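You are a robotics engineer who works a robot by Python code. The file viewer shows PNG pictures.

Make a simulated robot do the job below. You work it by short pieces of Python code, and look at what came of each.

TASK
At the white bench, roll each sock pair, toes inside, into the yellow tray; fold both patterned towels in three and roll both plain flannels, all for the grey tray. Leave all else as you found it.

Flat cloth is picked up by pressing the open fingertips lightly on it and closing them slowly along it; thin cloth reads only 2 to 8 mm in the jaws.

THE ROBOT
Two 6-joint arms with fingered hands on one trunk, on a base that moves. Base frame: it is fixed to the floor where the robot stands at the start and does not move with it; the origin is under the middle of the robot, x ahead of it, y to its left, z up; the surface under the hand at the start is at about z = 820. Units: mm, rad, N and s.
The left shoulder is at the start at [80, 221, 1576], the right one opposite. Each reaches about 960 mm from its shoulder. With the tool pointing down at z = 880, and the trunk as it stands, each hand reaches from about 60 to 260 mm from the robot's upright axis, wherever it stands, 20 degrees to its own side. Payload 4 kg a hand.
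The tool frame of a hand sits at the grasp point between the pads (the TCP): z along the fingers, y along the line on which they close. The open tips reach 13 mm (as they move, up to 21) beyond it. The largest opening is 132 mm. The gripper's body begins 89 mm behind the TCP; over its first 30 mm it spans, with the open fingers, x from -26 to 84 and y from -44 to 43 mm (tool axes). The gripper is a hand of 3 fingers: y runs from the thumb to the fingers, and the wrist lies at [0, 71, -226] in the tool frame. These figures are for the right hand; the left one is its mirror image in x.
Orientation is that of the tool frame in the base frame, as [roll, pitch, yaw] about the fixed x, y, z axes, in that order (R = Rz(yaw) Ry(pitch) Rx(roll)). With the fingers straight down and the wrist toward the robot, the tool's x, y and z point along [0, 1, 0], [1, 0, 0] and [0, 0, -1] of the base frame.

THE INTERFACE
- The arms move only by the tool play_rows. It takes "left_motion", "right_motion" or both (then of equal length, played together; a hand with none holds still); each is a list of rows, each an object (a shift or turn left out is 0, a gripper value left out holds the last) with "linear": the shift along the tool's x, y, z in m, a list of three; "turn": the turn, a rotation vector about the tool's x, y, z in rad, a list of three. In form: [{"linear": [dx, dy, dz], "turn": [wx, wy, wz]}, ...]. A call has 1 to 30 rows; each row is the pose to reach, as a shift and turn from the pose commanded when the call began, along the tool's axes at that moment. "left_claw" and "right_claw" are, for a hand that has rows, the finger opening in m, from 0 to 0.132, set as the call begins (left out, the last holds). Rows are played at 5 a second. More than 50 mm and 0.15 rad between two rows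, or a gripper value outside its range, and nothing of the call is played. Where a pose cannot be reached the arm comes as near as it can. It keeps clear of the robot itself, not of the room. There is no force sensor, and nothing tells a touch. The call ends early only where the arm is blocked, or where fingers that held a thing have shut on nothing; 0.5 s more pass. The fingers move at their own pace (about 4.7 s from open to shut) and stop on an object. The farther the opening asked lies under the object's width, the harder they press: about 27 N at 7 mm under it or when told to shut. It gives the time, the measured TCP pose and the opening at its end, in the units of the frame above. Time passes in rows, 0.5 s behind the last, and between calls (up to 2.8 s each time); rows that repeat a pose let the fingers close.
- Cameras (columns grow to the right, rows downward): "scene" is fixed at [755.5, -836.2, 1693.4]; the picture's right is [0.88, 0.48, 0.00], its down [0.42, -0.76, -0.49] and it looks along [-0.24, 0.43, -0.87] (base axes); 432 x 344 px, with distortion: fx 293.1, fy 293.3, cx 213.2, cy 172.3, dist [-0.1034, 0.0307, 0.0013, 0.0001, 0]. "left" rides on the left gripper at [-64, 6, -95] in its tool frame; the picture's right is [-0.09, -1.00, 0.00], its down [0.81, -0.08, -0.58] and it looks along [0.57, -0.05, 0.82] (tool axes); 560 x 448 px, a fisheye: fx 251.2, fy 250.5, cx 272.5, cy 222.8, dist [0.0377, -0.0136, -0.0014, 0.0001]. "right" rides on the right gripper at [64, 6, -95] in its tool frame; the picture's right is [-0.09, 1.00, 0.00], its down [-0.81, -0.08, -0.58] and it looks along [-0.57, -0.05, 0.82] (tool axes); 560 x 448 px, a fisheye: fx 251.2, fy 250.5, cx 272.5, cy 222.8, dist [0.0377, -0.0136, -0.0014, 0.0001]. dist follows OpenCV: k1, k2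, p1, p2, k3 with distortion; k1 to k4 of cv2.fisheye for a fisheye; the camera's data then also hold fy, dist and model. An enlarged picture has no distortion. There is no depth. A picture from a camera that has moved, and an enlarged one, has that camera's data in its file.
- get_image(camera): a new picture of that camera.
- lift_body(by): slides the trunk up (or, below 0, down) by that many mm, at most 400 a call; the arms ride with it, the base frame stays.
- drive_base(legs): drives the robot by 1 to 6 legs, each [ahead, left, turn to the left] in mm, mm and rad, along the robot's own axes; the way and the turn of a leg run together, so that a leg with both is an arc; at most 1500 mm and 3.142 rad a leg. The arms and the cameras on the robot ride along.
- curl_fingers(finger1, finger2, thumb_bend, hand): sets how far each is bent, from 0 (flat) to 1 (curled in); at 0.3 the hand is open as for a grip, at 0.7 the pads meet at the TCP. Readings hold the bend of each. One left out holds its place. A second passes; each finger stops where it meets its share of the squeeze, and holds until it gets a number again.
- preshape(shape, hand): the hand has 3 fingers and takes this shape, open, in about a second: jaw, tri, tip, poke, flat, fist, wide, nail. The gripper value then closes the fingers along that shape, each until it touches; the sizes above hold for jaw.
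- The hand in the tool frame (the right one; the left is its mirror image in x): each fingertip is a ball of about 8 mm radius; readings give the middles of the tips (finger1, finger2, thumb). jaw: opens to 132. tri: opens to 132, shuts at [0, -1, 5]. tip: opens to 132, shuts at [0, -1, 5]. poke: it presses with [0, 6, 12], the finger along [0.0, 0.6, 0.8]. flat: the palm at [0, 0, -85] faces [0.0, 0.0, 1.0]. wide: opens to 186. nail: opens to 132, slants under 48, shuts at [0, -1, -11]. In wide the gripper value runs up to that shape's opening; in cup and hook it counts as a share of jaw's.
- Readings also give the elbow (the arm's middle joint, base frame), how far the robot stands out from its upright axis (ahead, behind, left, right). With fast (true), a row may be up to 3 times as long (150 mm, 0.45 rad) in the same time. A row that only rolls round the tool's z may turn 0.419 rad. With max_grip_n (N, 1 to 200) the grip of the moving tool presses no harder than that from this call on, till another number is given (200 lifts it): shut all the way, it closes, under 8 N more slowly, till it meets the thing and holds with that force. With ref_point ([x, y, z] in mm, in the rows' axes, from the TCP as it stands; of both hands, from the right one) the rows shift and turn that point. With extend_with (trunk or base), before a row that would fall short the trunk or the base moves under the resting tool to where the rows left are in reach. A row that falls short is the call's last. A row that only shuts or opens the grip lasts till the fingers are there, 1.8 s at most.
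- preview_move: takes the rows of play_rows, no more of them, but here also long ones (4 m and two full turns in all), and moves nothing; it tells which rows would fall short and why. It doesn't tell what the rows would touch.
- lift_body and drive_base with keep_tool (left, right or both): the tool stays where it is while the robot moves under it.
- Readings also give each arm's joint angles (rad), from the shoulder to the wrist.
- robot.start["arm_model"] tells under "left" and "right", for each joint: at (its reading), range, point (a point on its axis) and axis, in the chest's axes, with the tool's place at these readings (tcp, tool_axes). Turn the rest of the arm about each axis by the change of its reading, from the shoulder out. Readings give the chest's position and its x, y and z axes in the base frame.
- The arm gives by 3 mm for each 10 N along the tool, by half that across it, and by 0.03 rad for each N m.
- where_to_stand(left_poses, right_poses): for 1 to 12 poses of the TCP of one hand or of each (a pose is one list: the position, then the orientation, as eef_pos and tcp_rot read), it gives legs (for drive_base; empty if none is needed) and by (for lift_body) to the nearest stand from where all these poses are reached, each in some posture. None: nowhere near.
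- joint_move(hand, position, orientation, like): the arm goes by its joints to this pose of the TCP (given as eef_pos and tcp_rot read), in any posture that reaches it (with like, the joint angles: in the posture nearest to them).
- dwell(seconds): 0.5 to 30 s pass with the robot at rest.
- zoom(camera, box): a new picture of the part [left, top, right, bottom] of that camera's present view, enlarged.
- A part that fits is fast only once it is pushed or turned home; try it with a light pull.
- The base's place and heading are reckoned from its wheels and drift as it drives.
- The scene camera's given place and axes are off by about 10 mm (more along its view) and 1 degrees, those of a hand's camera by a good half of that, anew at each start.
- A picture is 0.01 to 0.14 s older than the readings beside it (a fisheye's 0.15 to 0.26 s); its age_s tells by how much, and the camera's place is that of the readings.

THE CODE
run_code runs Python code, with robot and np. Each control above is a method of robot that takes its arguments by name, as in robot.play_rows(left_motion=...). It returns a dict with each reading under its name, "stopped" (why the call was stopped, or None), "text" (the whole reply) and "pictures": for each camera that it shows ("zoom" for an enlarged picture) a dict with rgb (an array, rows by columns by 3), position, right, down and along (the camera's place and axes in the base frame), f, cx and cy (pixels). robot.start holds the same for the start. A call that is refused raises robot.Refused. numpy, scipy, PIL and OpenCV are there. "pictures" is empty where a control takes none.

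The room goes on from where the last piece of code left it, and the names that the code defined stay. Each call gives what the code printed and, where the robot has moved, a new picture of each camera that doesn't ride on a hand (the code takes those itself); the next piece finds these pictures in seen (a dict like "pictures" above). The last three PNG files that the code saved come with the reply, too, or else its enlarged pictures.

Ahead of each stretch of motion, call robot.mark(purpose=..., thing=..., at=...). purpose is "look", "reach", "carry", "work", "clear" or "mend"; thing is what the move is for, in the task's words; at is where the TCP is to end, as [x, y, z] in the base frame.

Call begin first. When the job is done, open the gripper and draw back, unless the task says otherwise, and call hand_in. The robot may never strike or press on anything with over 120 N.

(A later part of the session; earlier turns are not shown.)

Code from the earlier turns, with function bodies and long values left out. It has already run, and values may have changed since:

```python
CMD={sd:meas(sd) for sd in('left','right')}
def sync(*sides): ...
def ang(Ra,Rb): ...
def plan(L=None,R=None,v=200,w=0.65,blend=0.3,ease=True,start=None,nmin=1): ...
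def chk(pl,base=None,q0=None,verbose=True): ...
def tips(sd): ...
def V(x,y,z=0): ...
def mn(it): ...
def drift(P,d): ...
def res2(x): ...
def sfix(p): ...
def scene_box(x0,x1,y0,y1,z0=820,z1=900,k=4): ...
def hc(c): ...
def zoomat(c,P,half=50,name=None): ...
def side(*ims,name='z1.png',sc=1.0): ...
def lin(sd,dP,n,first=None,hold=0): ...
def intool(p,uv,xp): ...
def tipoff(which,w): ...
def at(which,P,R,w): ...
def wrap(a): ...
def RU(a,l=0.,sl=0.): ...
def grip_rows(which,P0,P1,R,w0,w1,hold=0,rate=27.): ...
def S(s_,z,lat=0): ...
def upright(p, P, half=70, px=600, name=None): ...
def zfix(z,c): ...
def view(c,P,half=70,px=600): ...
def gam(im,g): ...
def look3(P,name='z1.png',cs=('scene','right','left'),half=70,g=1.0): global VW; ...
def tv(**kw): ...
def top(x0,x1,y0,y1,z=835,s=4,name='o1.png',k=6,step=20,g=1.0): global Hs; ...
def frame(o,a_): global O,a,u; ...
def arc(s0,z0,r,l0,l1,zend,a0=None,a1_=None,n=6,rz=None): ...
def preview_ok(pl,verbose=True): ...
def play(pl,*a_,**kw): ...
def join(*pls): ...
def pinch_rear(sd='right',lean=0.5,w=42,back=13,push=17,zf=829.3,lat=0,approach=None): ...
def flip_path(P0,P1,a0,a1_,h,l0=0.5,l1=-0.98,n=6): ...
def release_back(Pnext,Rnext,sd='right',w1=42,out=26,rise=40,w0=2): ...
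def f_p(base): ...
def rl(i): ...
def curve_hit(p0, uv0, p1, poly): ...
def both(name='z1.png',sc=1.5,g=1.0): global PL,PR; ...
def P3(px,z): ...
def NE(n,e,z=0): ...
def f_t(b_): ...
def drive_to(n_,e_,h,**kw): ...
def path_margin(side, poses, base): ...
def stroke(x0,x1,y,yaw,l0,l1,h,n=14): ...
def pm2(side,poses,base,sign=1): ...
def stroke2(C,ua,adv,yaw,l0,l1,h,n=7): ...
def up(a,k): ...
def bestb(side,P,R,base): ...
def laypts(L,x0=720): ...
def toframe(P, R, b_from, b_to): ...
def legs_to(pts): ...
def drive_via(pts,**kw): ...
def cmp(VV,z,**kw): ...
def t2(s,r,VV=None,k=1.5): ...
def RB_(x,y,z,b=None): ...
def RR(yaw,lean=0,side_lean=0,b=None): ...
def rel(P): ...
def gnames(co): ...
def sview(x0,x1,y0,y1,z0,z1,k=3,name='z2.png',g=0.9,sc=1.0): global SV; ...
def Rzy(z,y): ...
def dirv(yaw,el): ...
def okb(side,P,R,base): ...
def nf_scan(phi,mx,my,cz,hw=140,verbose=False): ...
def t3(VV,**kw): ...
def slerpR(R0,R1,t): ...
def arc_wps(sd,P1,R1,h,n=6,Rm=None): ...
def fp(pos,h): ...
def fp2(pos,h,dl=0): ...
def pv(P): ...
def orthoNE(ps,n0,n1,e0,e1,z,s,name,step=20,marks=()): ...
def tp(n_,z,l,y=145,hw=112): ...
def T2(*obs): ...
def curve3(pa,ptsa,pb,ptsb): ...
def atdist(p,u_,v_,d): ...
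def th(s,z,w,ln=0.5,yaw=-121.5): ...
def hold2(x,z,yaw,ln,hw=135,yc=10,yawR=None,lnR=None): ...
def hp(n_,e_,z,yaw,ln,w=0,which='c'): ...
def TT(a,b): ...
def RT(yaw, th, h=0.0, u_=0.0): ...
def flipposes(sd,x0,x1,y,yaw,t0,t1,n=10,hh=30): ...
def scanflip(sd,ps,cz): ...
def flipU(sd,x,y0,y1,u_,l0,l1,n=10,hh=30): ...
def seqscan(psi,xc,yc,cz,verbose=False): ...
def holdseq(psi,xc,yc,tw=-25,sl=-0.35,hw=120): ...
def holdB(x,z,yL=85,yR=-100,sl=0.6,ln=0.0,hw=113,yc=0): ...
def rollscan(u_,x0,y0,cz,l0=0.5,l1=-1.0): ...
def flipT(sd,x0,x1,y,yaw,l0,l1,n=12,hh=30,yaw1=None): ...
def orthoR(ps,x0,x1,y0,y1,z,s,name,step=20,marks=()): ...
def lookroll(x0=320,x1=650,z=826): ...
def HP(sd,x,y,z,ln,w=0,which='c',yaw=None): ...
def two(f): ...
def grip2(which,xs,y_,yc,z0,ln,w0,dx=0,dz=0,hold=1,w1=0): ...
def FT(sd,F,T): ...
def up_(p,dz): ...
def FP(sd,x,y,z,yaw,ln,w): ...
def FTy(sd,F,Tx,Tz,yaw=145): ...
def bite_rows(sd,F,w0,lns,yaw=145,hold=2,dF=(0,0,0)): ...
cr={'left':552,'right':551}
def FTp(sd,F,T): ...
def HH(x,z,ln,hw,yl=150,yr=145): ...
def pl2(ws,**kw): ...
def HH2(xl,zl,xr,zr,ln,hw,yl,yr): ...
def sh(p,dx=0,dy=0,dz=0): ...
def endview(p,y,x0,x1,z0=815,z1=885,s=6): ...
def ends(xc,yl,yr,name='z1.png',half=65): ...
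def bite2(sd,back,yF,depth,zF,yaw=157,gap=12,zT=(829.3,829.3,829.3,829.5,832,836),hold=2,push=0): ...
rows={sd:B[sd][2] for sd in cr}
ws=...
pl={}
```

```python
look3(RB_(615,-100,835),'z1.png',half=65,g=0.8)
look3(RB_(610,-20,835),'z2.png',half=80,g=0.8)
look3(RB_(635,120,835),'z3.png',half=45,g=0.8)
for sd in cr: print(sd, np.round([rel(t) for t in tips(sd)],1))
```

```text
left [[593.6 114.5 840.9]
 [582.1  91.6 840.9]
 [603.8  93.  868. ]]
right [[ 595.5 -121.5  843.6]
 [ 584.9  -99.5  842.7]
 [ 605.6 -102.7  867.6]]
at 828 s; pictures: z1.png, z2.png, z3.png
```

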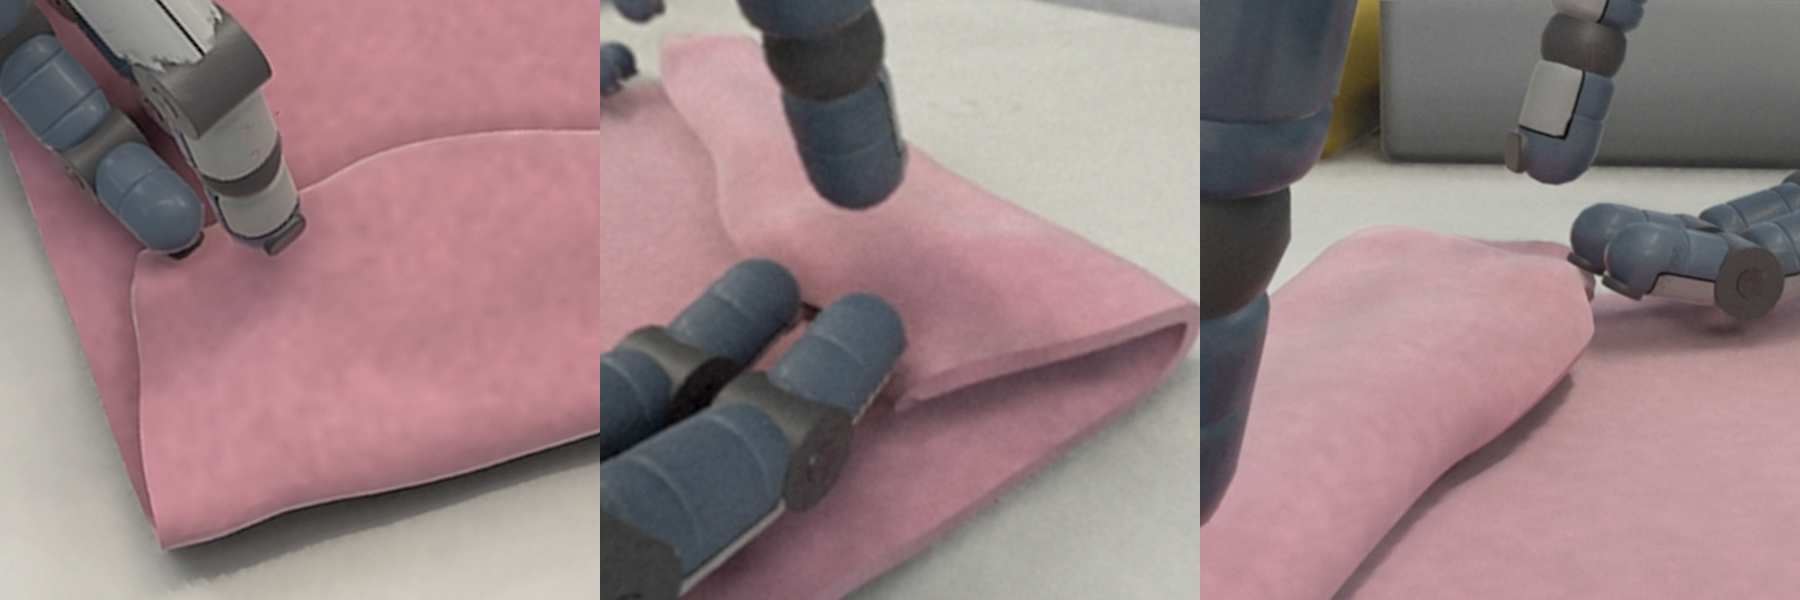

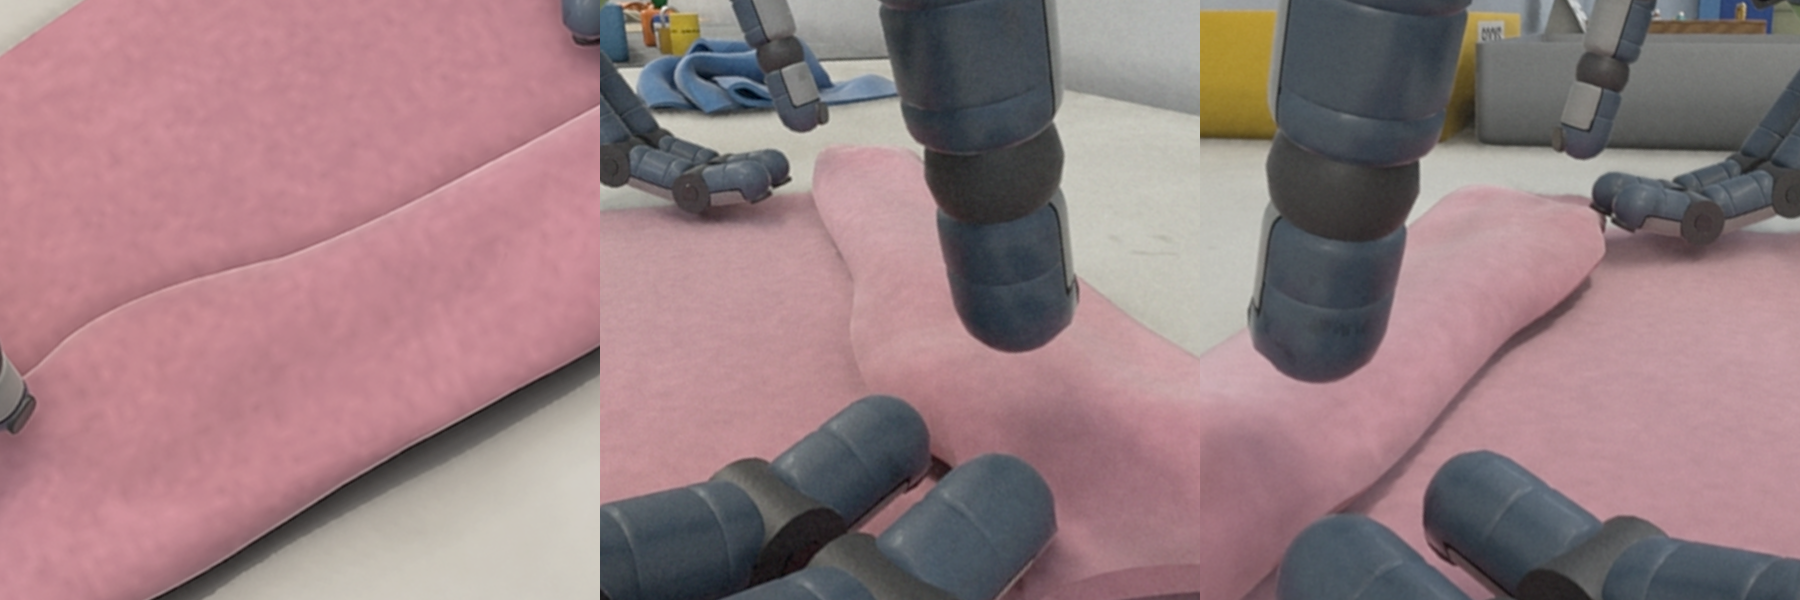

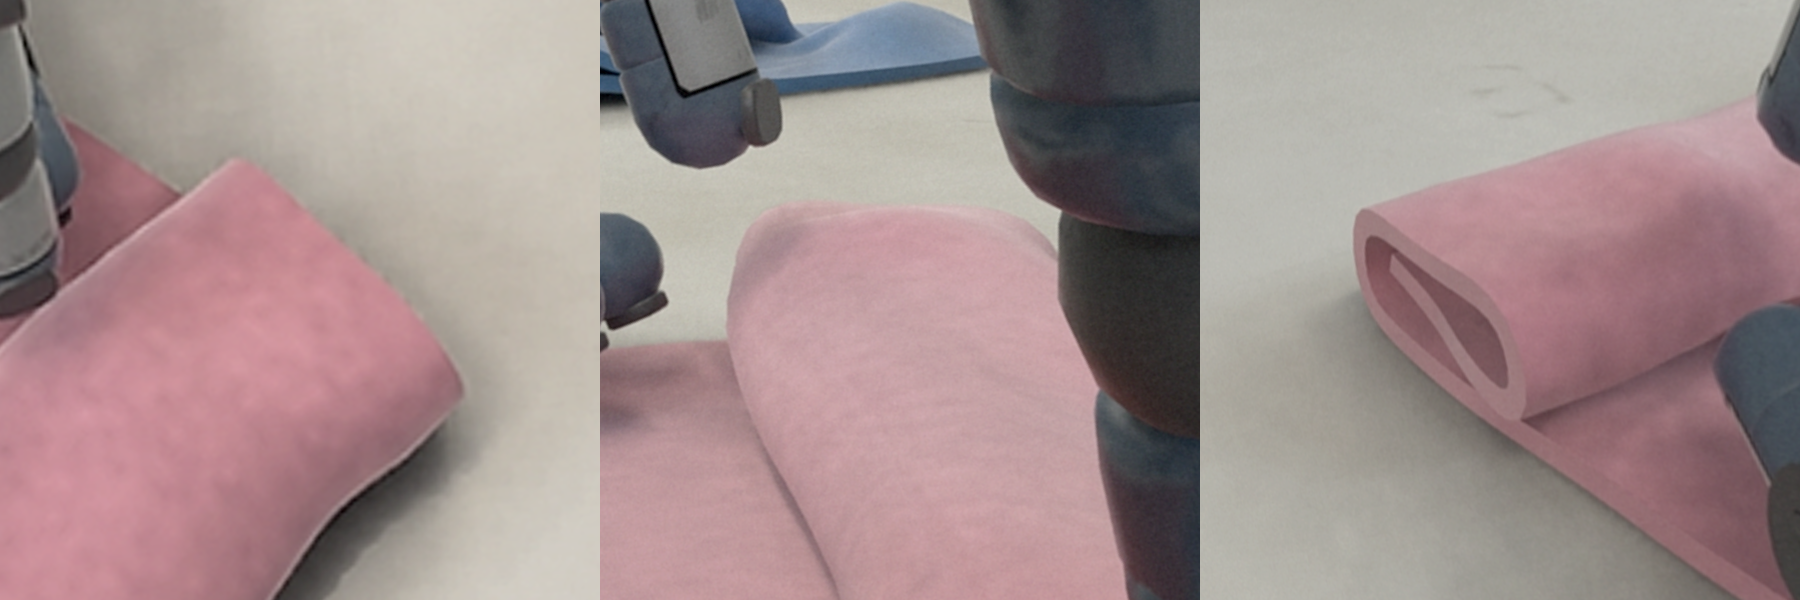

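```python
def bite3(sd,back,yF,depth,zF,w1=5,yaw=155,gap=12,zT=(829.3,829.3,829.3,829.5,832,836),hold=2,push=0):
    F=(back-depth,yF,zF); p,w0,_,ln0=FTy(sd,F,back+gap,zT[0],yaw)
    n=max(2,int(np.ceil((w0-w1)/27/0.2))); rows=[]
    for i in range(1,n+1):
        f=i/n; w=w0+(w1-w0)*f; zt=np.interp(f,np.linspace(0,1,len(zT)),zT)
        ln=np.arcsin(np.clip((zt-zF)/(w+16.5),-0.6,0.6))
        rows.append(FP(sd,F[0]+push*f,yF,zF,yaw,ln,w))
    return p,w0,rows+[rows[-1]]*hold
sync(); YC=-6
B={sd:bite3(sd,664,102,33,838.3,w1=5) for sd in cr}
robot.mark(purpose='reach',thing='pink flannel',at=list(map(float,RB_(650,-6,840))))
c0=dict(CMD)
pl=plan(**two(lambda sd,s_:[sh(c0[sd],-5,0,16),HP(sd,612,YC+s_*98,878,0.35,yaw=153),up_(B[sd][0],30),B[sd][0]]),v=60,w=0.55)
chk(pl); chk({sd:B[sd][2] for sd in cr},q0={sd:chk(pl,verbose=False)[sd][1] for sd in cr})
play(pl,lc=B['left'][1],rc=B['right'][1])
for sd in cr: print(sd, np.round([rel(t) for t in tips(sd)],1))
look3(RB_(650,-105,832),'z1.png',half=55,g=0.8)
look3(RB_(650,95,832),'z2.png',half=55,g=0.8)
```

```text
left rows 16 min margin 0.10 at 12 [-0.23  0.51  1.06  0.12 -1.06  2.91] end [-0.23  0.52  0.98  0.12 -0.99  2.9 ] max dq 0.45 elbow zmin 1065
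right rows 16 min margin 0.14 at 12 [-0.19  0.49  1.08  0.14 -1.07  2.86] end [-0.19  0.5   1.01  0.14 -1.01  2.85] max dq 0.38 elbow zmin 1065
left rows 8 min margin 0.09 at 3 [-0.23  0.55  0.93  0.1  -1.05  2.91] end [-0.22  0.41  1.15  0.14 -0.99  2.88] max dq 0.14 elbow zmin 1114
right rows 8 min margin 0.13 at 3 [-0.2   0.53  0.96  0.12 -1.07  2.87] end [-0.18  0.4   1.17  0.17 -1.    2.83] max dq 0.14 elbow zmin 1112
  left [ 631.5 -532.5  840.2] err [-0.  -0.2  1.4] 0.004 w 33.1 q [-0.24  0.51  1.01  0.11 -1.01  2.9 ] |  right [ 589.3 -709.2  839.8] err [0.6 0.5 1. ] 0.006 w 34.8 q [-0.19  0.48  1.05  0.14 -1.02  2.86] | t 832.2
left [[636.  105.2 840.5]
 [625.   83.8 840.2]
 [676.7  73.7 831. ]]
right [[ 635.7 -119.3  839.5]
 [ 626.5  -97.4  839. ]
 [ 676.6  -87.4  831.8]]
at 832 s; pictures: scene, z1.png, z2.png
```

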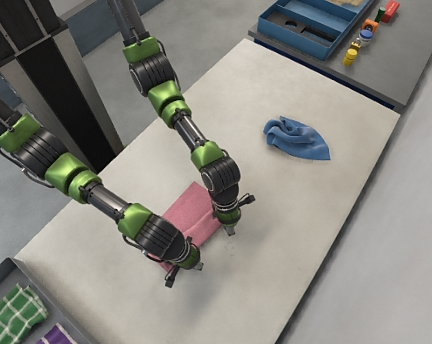

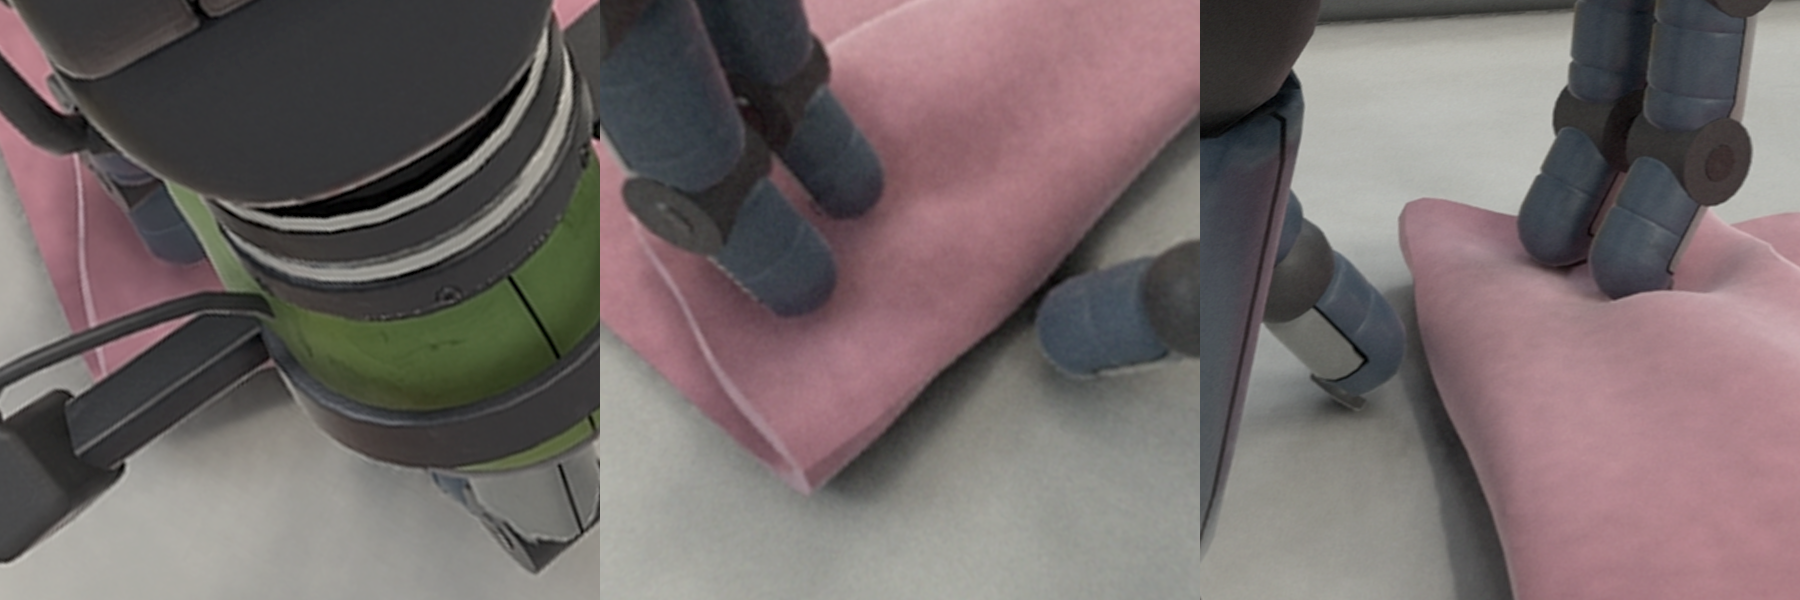

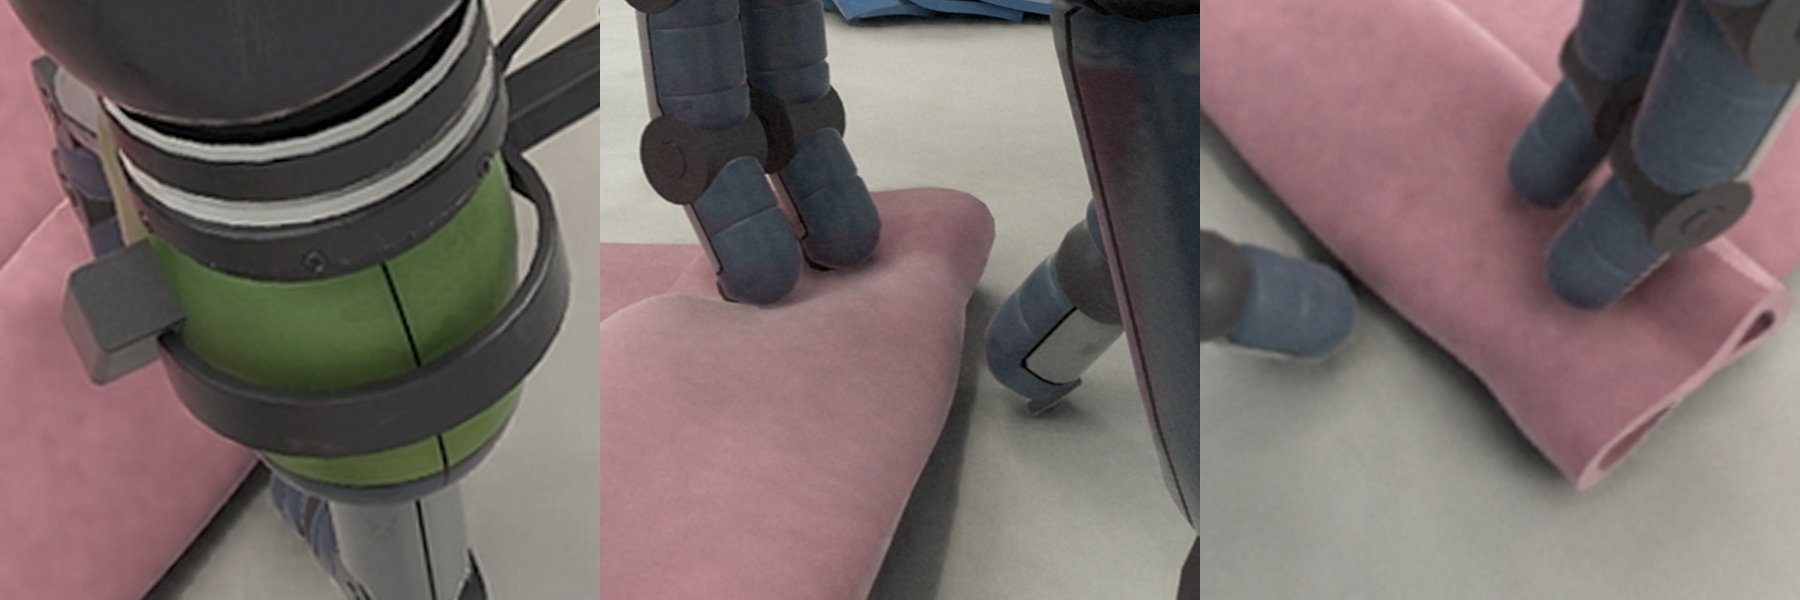

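```python
robot.mark(purpose='work',thing='pink flannel',at=list(map(float,RB_(562,-6,852))))
play({sd:B[sd][2] for sd in cr},lc=5,rc=5)
for sd in cr: print(sd, np.round([rel(t) for t in tips(sd)],1))
c_={sd:rel(CMD[sd][0]+CMD[sd][1]@tipoff('c',0)) for sd in cr}; print(c_)
hw=(c_['left'][1]-c_['right'][1])/2
ws=[HH2(636,852,636,854,0.15,hw,154,154),HH2(616,865,616,869,0.5,hw,153,153)]
pl=pl2(ws,v=55,w=0.45); chk(pl); play(pl)
lookroll(430,760,828); ends(620,127,-140,'z3.png')
```

```text
left [ 620.1 -525.5  843.8] err [-0.1 -2.2  1.7] 0.003 w 5.8 q [-0.23  0.41  1.17  0.14 -1.    2.88] |  right [ 574.5 -710.6  842.8] err [0.  2.  0.7] 0.006 w 13.4 q [-0.18  0.38  1.2   0.17 -1.01  2.84] | t 834.4
left [[637.1 104.7 840.1]
 [626.5  83.5 840.8]
 [649.1  85.6 839.8]]
right [[ 636.9 -116.2  840. ]
 [ 625.4  -95.7  840.3]
 [ 648.5  -98.5  841. ]]
{'left': array([640.46162309,  91.5879727 , 837.17674419]), 'right': array([ 640.46162309, -103.5879727 ,  837.17674419])}
left rows 10 min margin 0.12 at 0 [-0.22  0.39  1.18  0.15 -0.98  2.88] end [-0.15 -0.    1.58  0.67 -0.5   2.41] max dq 0.11 elbow zmin 1067
right rows 10 min margin 0.17 at 0 [-0.18  0.38  1.2   0.18 -1.    2.83] end [-0.09 -0.01  1.61  0.73 -0.55  2.34] max dq 0.11 elbow zmin 1067
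  left [ 594.4 -516.   869.3] err [ 0.2 -0.4 -0.1] 0.006 w 1.9 q [-0.15  0.    1.59  0.67 -0.51  2.41] |  right [ 548.2 -707.1  873.5] err [0.4 0.4 0.1] 0.003 w 13.0 q [-0.09 -0.02  1.61  0.72 -0.54  2.36] | t 836.9
(745, 777, 3)
at 837 s; pictures: scene, z1.png, z2.png, z3.png
```

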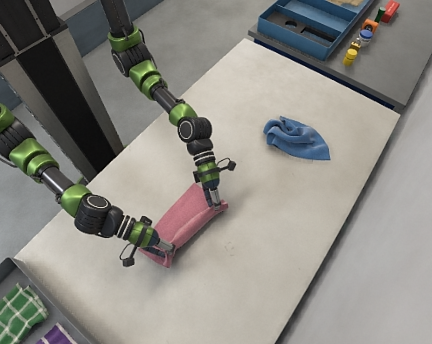

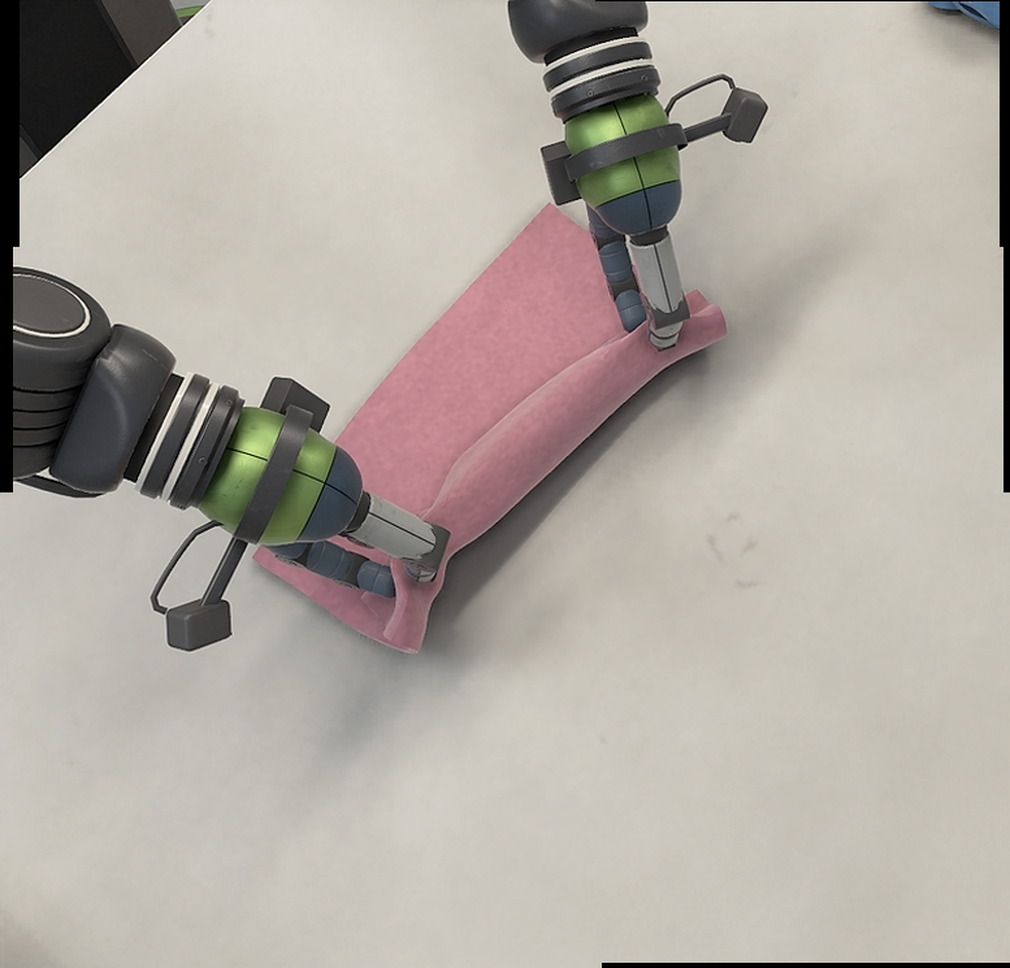

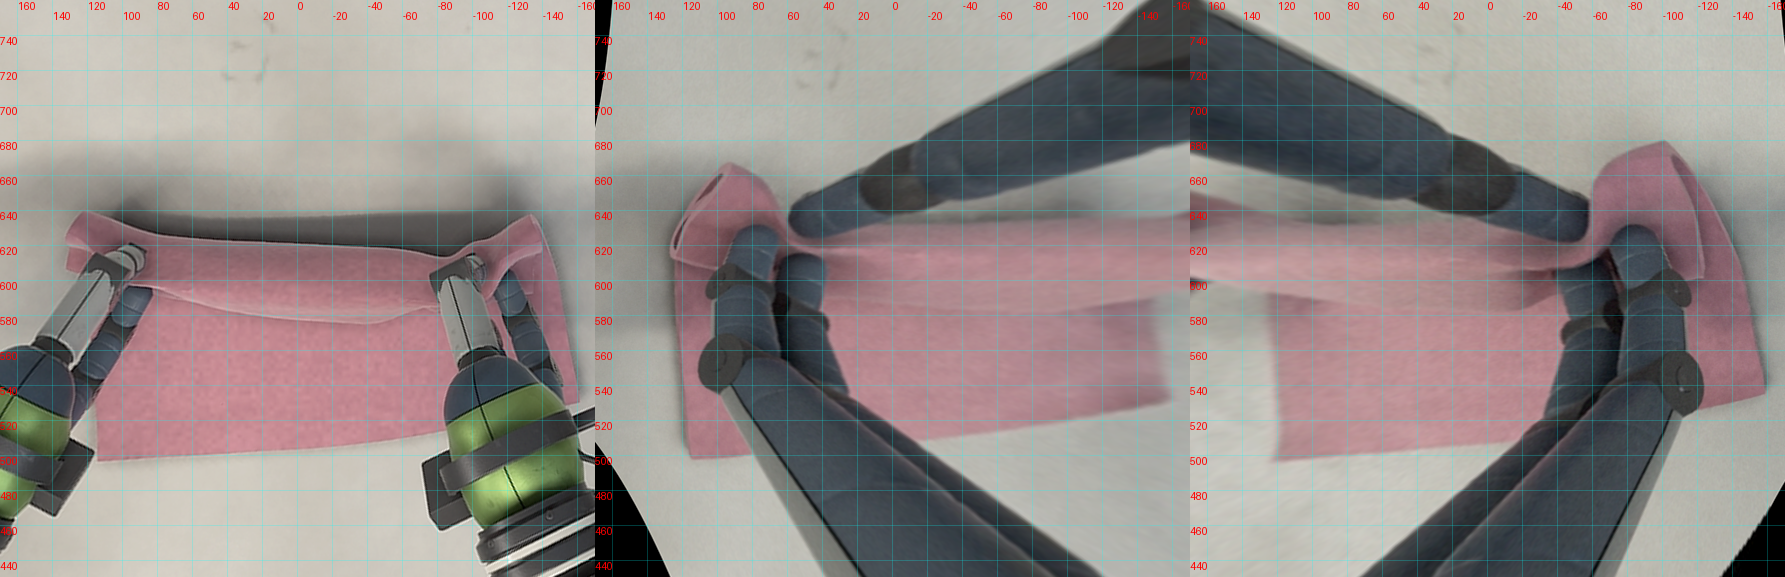

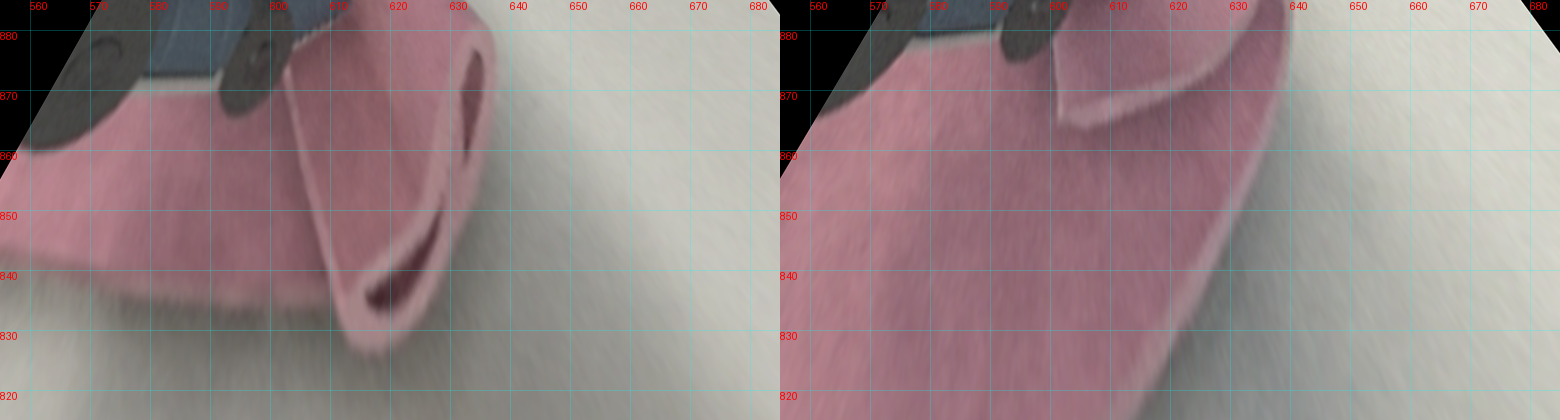

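```python
ws=[HH2(590,862,590,867,0.78,hw,152,152),HH2(566,853,565,857,0.9,hw,151,151),HH2(556,848,555,851,0.9,hw,151,151)]
pl=pl2(ws,v=50,w=0.45); chk(pl); play(pl)
lookroll(430,760,828); ends(580,125,-140,'z3.png')
look3(RB_(570,-85,835),'z1.png',half=70,g=0.8)
```

```text
left rows 10 min margin 0.63 at 0 [-0.14 -0.01  1.58  0.71 -0.48  2.37] end [-0.09 -0.22  1.5   2.18 -0.51  0.91] max dq 0.36 elbow zmin 1065
right rows 10 min margin 0.70 at 0 [-0.09 -0.02  1.6   0.77 -0.53  2.3 ] end [-0.01 -0.22  1.52  2.08 -0.57  1.  ] max dq 0.31 elbow zmin 1065
  left [ 535.2 -500.4  851. ] err [ 0.4  0.1 -0.1] 0.004 w 1.7 q [-0.09 -0.21  1.5   2.16 -0.52  0.92] |  right [ 487.6 -692.8  853.4] err [ 0.5  0.8 -0.7] 0.002 w 12.7 q [-0.02 -0.23  1.52  2.1  -0.56  0.98] | t 839.5
(745, 777, 3)
at 840 s; pictures: scene, z2.png, z3.png, z1.png
```

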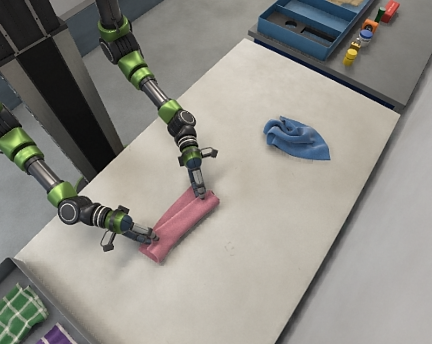

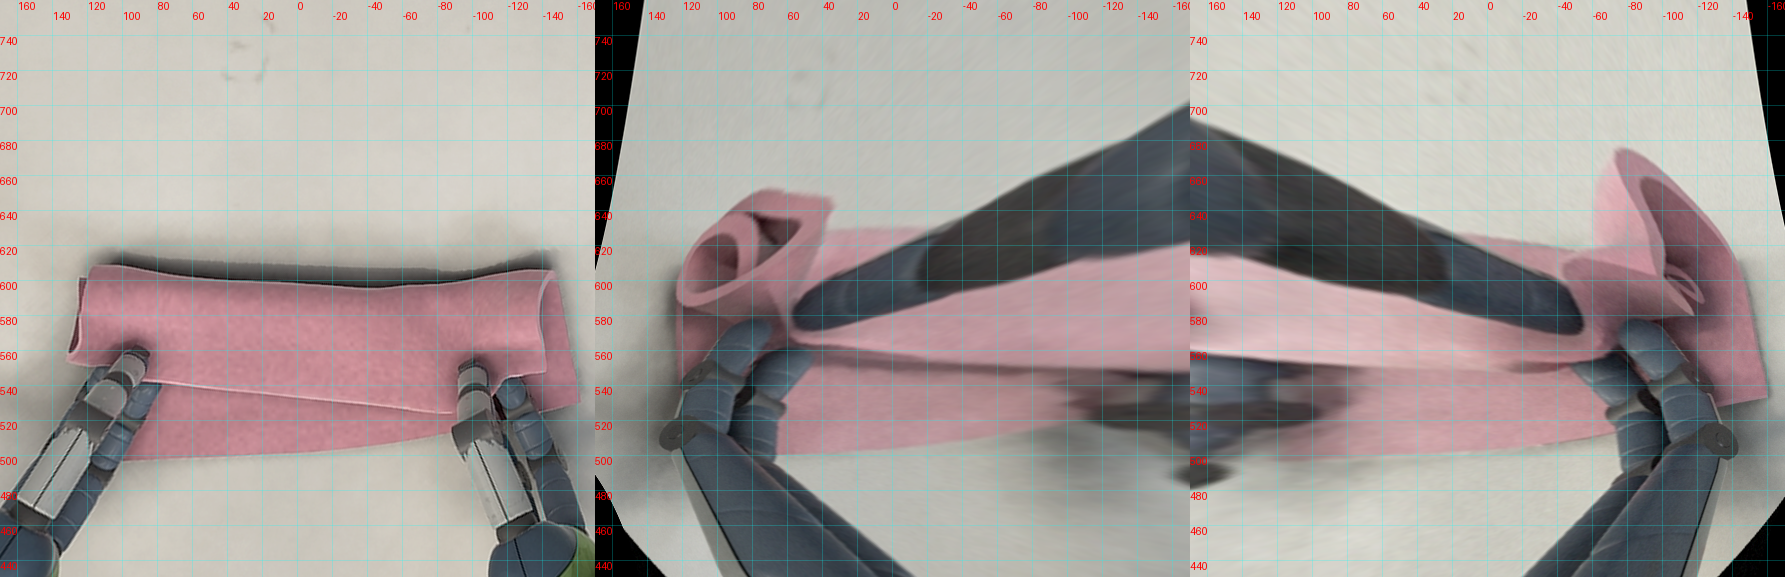

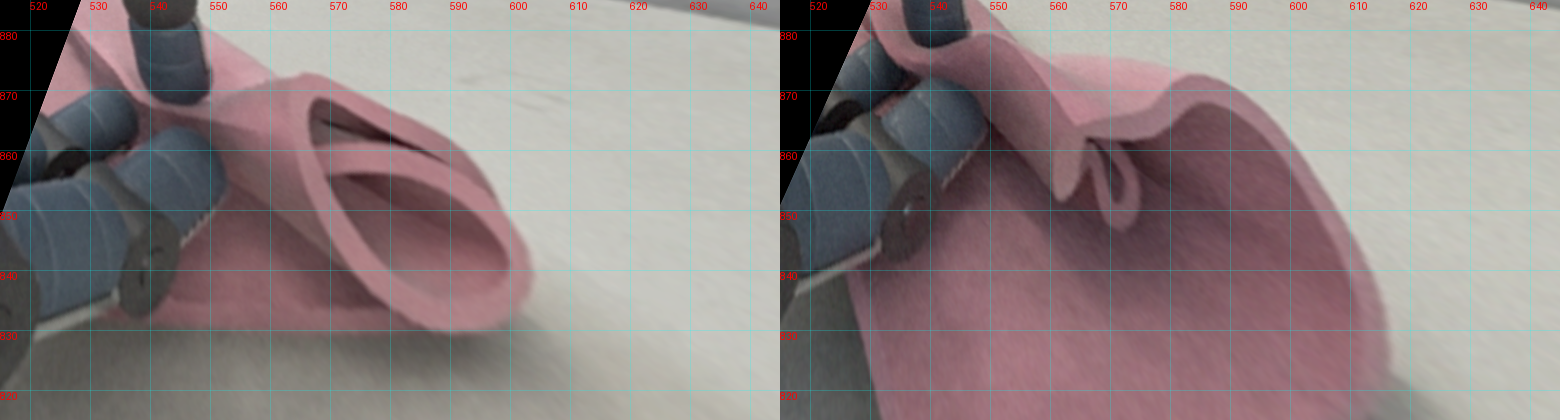

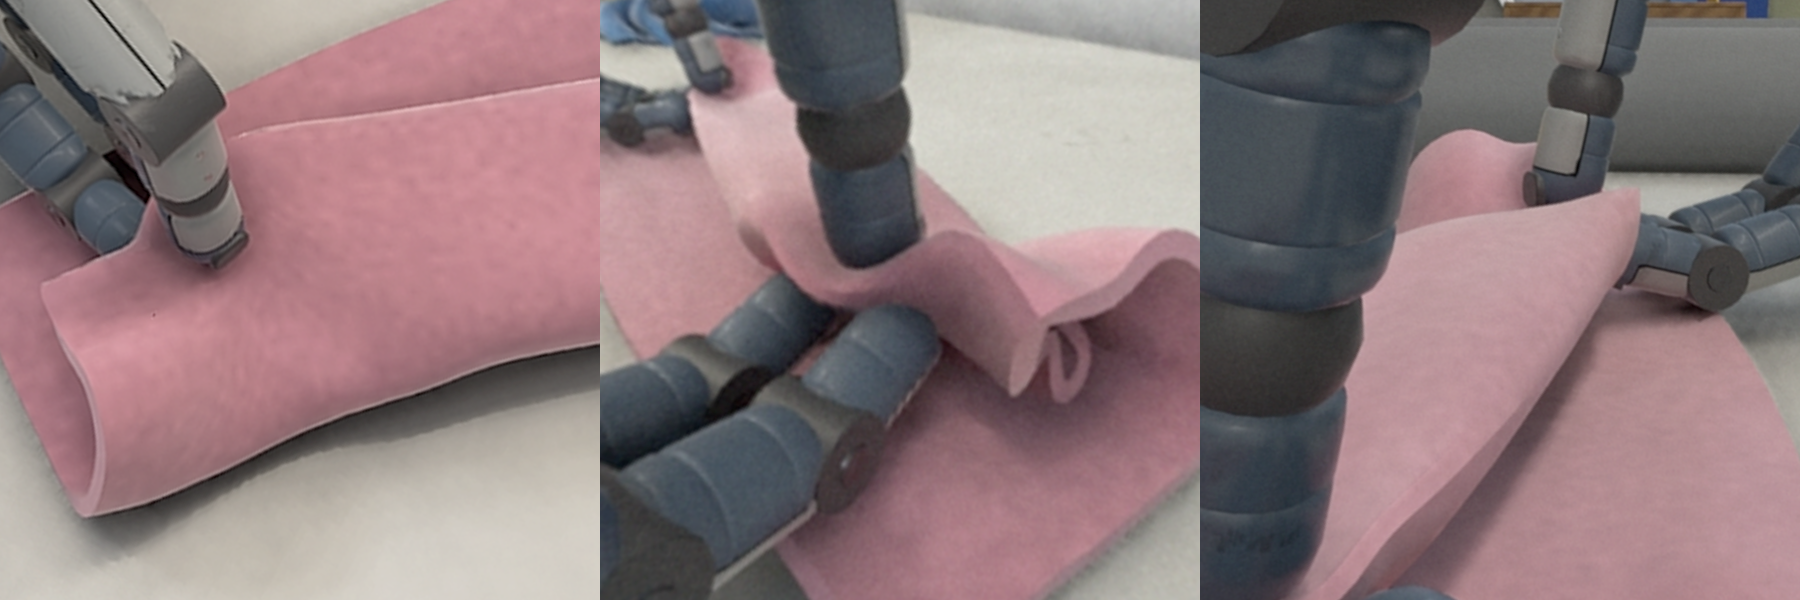

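```python
def TP(sd,x,y,z,yaw,ln,w):
    s_=1 if sd=='left' else -1
    return at('t',RB_(x,YC+s_*y,z),RR(s_*yaw,ln),w)
def release_rows(sd,w0,w1,dT,zT1,zF1,yaw,n=None):
    s_=1 if sd=='left' else -1
    P,R_=CMD[sd]; T0=rel(P+R_@tipoff('t',w0)); F0=rel(P+R_@tipoff('f',w0)); n=n or int(np.ceil((w1-w0)/27/0.2)); rows=[]
    for i in range(1,n+1):
        f=i/n; w=w0+(w1-w0)*f; zt=T0[2]+(zT1-T0[2])*f; zf=F0[2]+(zF1-F0[2])*min(1,2.5*f)
        ln=np.arcsin((zt-zf)/(w+16.5)); rows.append(TP(sd,T0[0]+dT*f,s_*(T0[1]-YC),zt,yaw,ln,w))
    return rows
robot.mark(purpose='clear',thing='pink flannel',at=list(map(float,RB_(542,-6,847))))
rows={'left':release_rows('left',2,39,4,848,837,151,n=7),'right':release_rows('right',12,46,2,849,837,151,n=7)}
for sd in rows: rows[sd].append(rows[sd][-1])
chk(rows); print([round(ang(rows['left'][i][1],rows['left'][i+1][1]),2) for i in range(6)],ang(CMD['left'][1],rows['left'][0][1]),ang(CMD['right'][1],rows['right'][0][1]))
```

```text
left rows 8 min margin 0.31 at 6 [-0.19 -0.05  1.7   0.35 -0.81  2.69] end [-0.19 -0.05  1.7   0.35 -0.81  2.69] max dq 0.48 elbow zmin 1065
right rows 8 min margin 0.38 at 6 [-0.13 -0.07  1.72  0.4  -0.84  2.63] end [-0.13 -0.07  1.72  0.4  -0.84  2.63] max dq 0.44 elbow zmin 1065
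[np.float64(0.13), np.float64(0.09), np.float64(0.1), np.float64(0.07), np.float64(0.06), np.float64(0.04)] 0.21190048530135627 0.18909224182145756
at 840 s; pictures: none, as the robot has not moved
```

```python
def release_rows(sd,w0,w1,dT,zT1,zF1,yaw,ln0,n=7):
    s_=1 if sd=='left' else -1
    P,R_=CMD[sd]; T0=rel(P+R_@tipoff('t',w0)); rows=[]; ln=ln0
    for i in range(1,n+1):
        f=i/n; w=w0+(w1-w0)*f; zt=T0[2]+(zT1-T0[2])*f
        ln=max(ln-0.135,min(ln,np.arcsin(min(1,(zt-zF1)/(w+16.5))))) if i>1 else ln-0.12
        ln=min(ln,ln0+(np.arcsin((zT1-zF1)/(w1+16.5))-ln0)*f)
        zt=max(zt,zF1+(w+16.5)*np.sin(ln)); rows.append(TP(sd,T0[0]+dT*f,s_*(T0[1]-YC),zt,yaw,ln,w))
        print(sd,i,round(w),round(ln,2),round(zt,1),round(zt-(w+16.5)*np.sin(ln),1),end=' | ')
    print(); return rows
rows={'left':release_rows('left',2,39,4,848,837,151,0.9),'right':release_rows('right',12,46,2,849,837,151,0.9)}
for sd in rows: rows[sd].append(rows[sd][-1])
play(rows,lc=39,rc=46)
for sd in cr: print(sd, np.round([rel(t) for t in tips(sd)],1))
lookroll(430,760,828)
look3(RB_(570,-110,835),'z1.png',half=60,g=0.8); look3(RB_(570,105,835),'z3.png',half=60,g=0.8)
```

```text
left 1 7 0.78 854.6 837.9 | left 2 13 0.65 854.5 837.0 | left 3 18 0.51 853.8 837.0 | left 4 23 0.38 851.5 837.0 | left 5 28 0.3 850.2 837.0 | left 6 34 0.24 849.1 837.0 | left 7 39 0.2 848.0 837.0 | 
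right 1 17 0.78 860.7 837.3 | right 2 22 0.65 860.0 837.0 | right 3 27 0.51 858.0 837.0 | right 4 31 0.38 854.9 837.0 | right 5 36 0.31 852.9 837.0 | right 6 41 0.24 851.0 837.0 | right 7 46 0.19 849.0 837.0 | 
  left [ 524.7 -488.1  847.4] err [-0.   0.5  0.5] 0.004 w 29.5 q [-0.19 -0.06  1.71  0.35 -0.81  2.68] |  right [ 470.2 -698.9  847.4] err [-0.3  0.3  0. ] 0.008 w 35.8 q [-0.13 -0.08  1.73  0.4  -0.83  2.63] | t 841.8
left [[528.2 124.2 839.4]
 [515.  103.3 839.3]
 [557.6  93.5 848.2]]
right [[ 521.  -136.6  837.6]
 [ 509.6 -115.6  838.2]
 [ 558.5 -101.7  849.3]]
(745, 777, 3)
at 842 s; pictures: scene, z2.png, z1.png, z3.png
```

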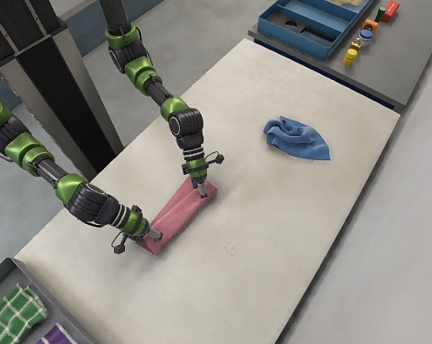

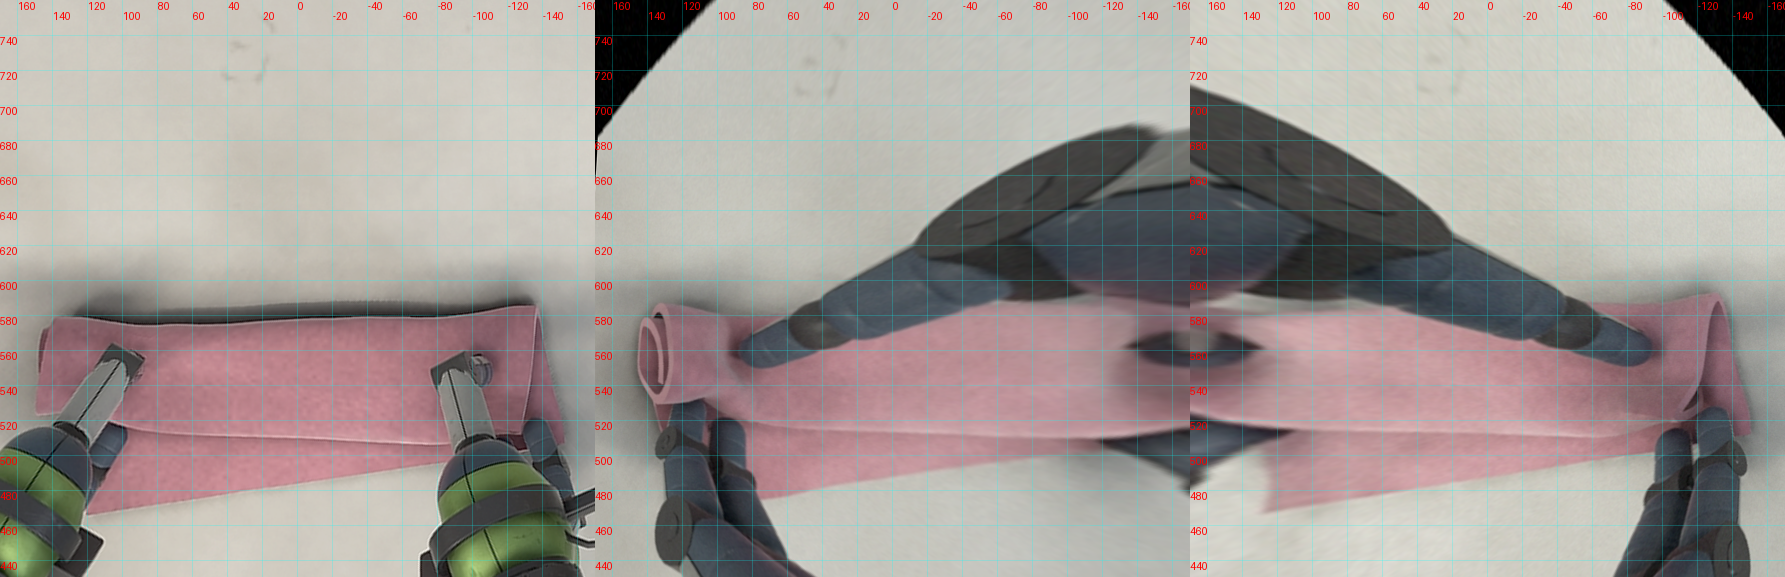

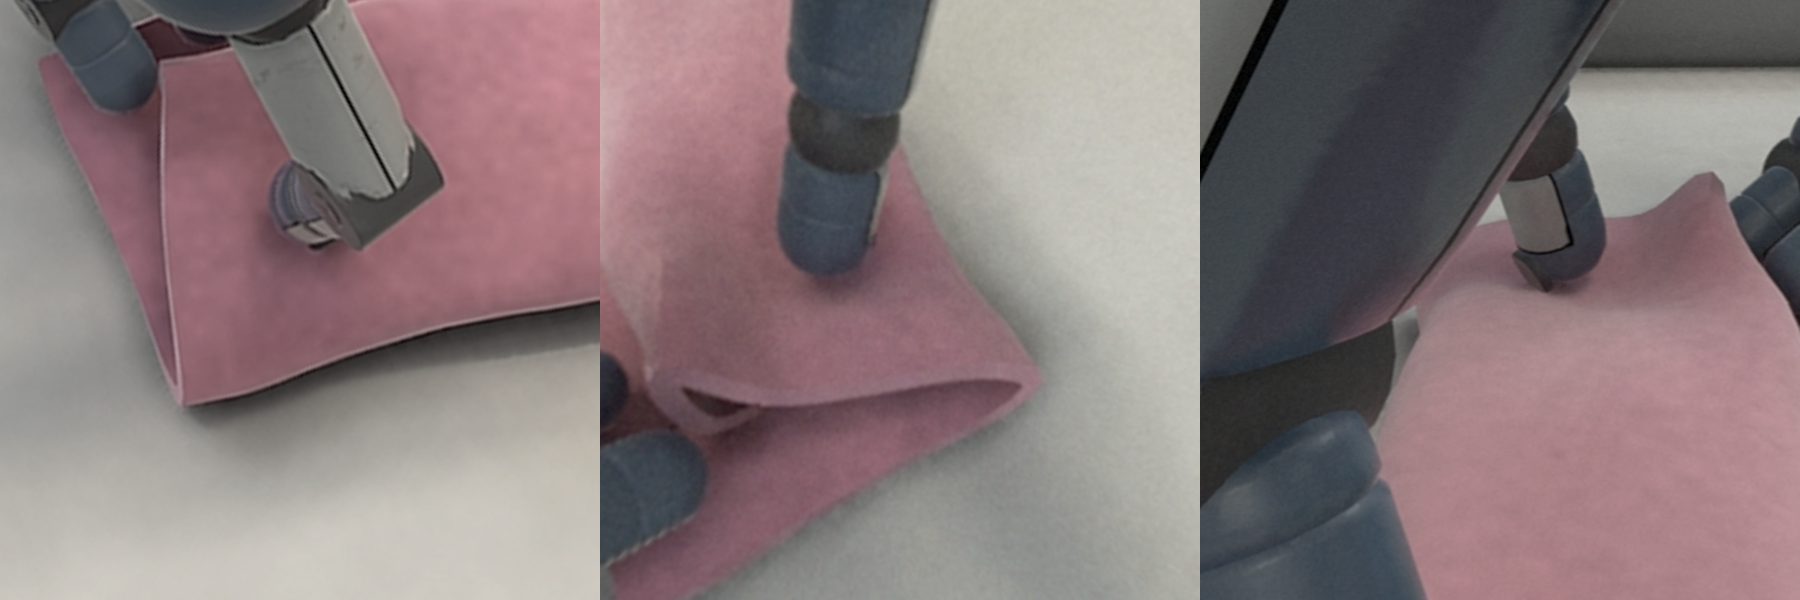

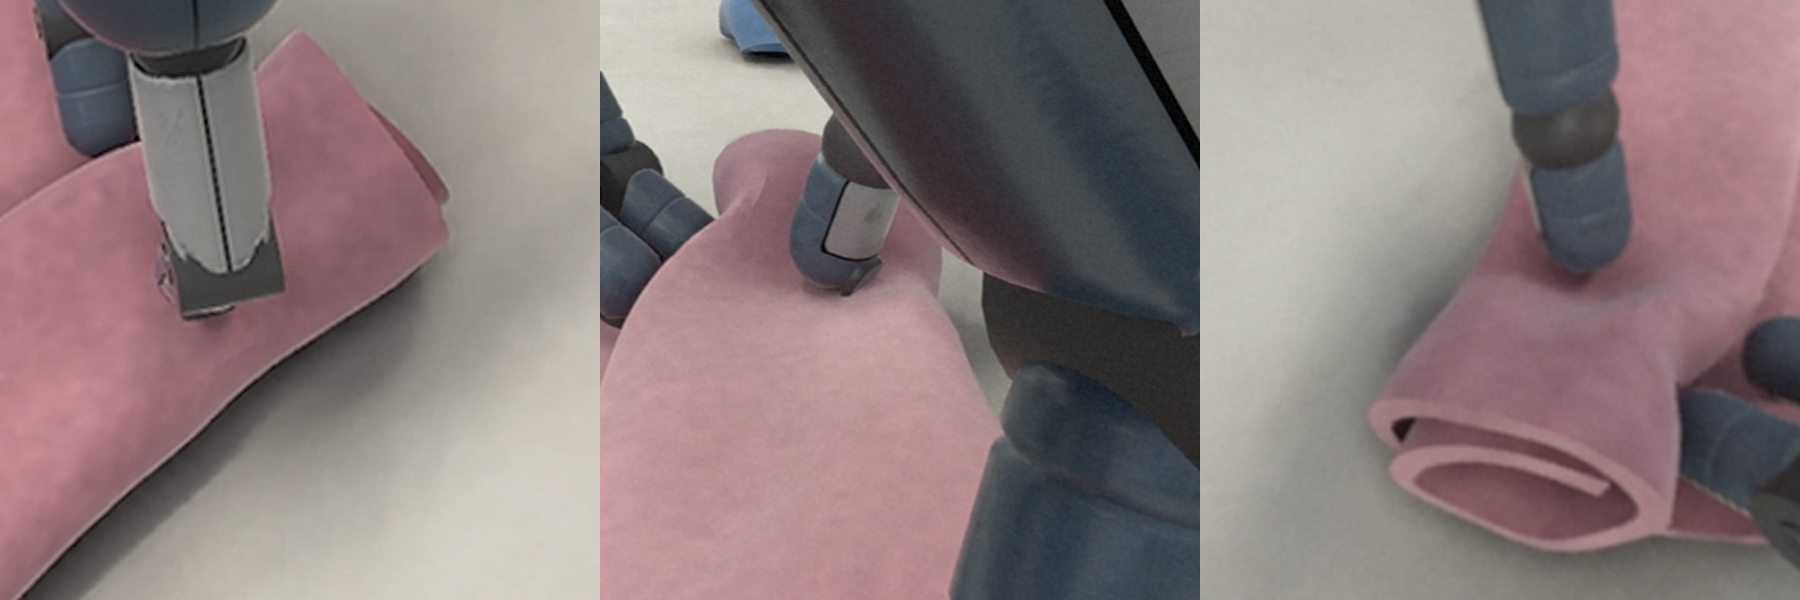

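```python
robot.mark(purpose='reach',thing='pink flannel',at=list(map(float,RB_(572,-3,875))))
c0=dict(CMD)
pl=plan(**two(lambda sd,s_:[sh(c0[sd],-2,0,8),sh(c0[sd],-3,0,22),HP(sd,562,-2+s_*95,878,-0.05,yaw=152)]),v=35,w=0.4)
chk(pl); play(pl,lc=36,rc=36)
lookroll(430,700,830)
look3(RB_(555,-110,835),'z1.png',half=65,g=0.8); look3(RB_(555,115,835),'z3.png',half=65,g=0.8)
```

```text
left rows 11 min margin 0.13 at 10 [-0.24  0.15  1.63  0.16 -1.15  2.88] end [-0.24  0.15  1.63  0.16 -1.15  2.88] max dq 0.06 elbow zmin 1066
right rows 11 min margin 0.16 at 10 [-0.21  0.15  1.64  0.18 -1.16  2.84] end [-0.21  0.15  1.64  0.18 -1.16  2.84] max dq 0.05 elbow zmin 1066
  left [ 543.8 -502.9  882.7] err [-0.2  0.4 -0.3] 0.007 w 36.5 q [-0.25  0.15  1.64  0.16 -1.16  2.87] |  right [ 499.5 -687.5  883.1] err [0.  0.3 0.1] 0.006 w 36.5 q [-0.21  0.13  1.66  0.18 -1.16  2.85] | t 844.5
(675, 686, 3)
at 844 s; pictures: scene, z2.png, z1.png, z3.png
```

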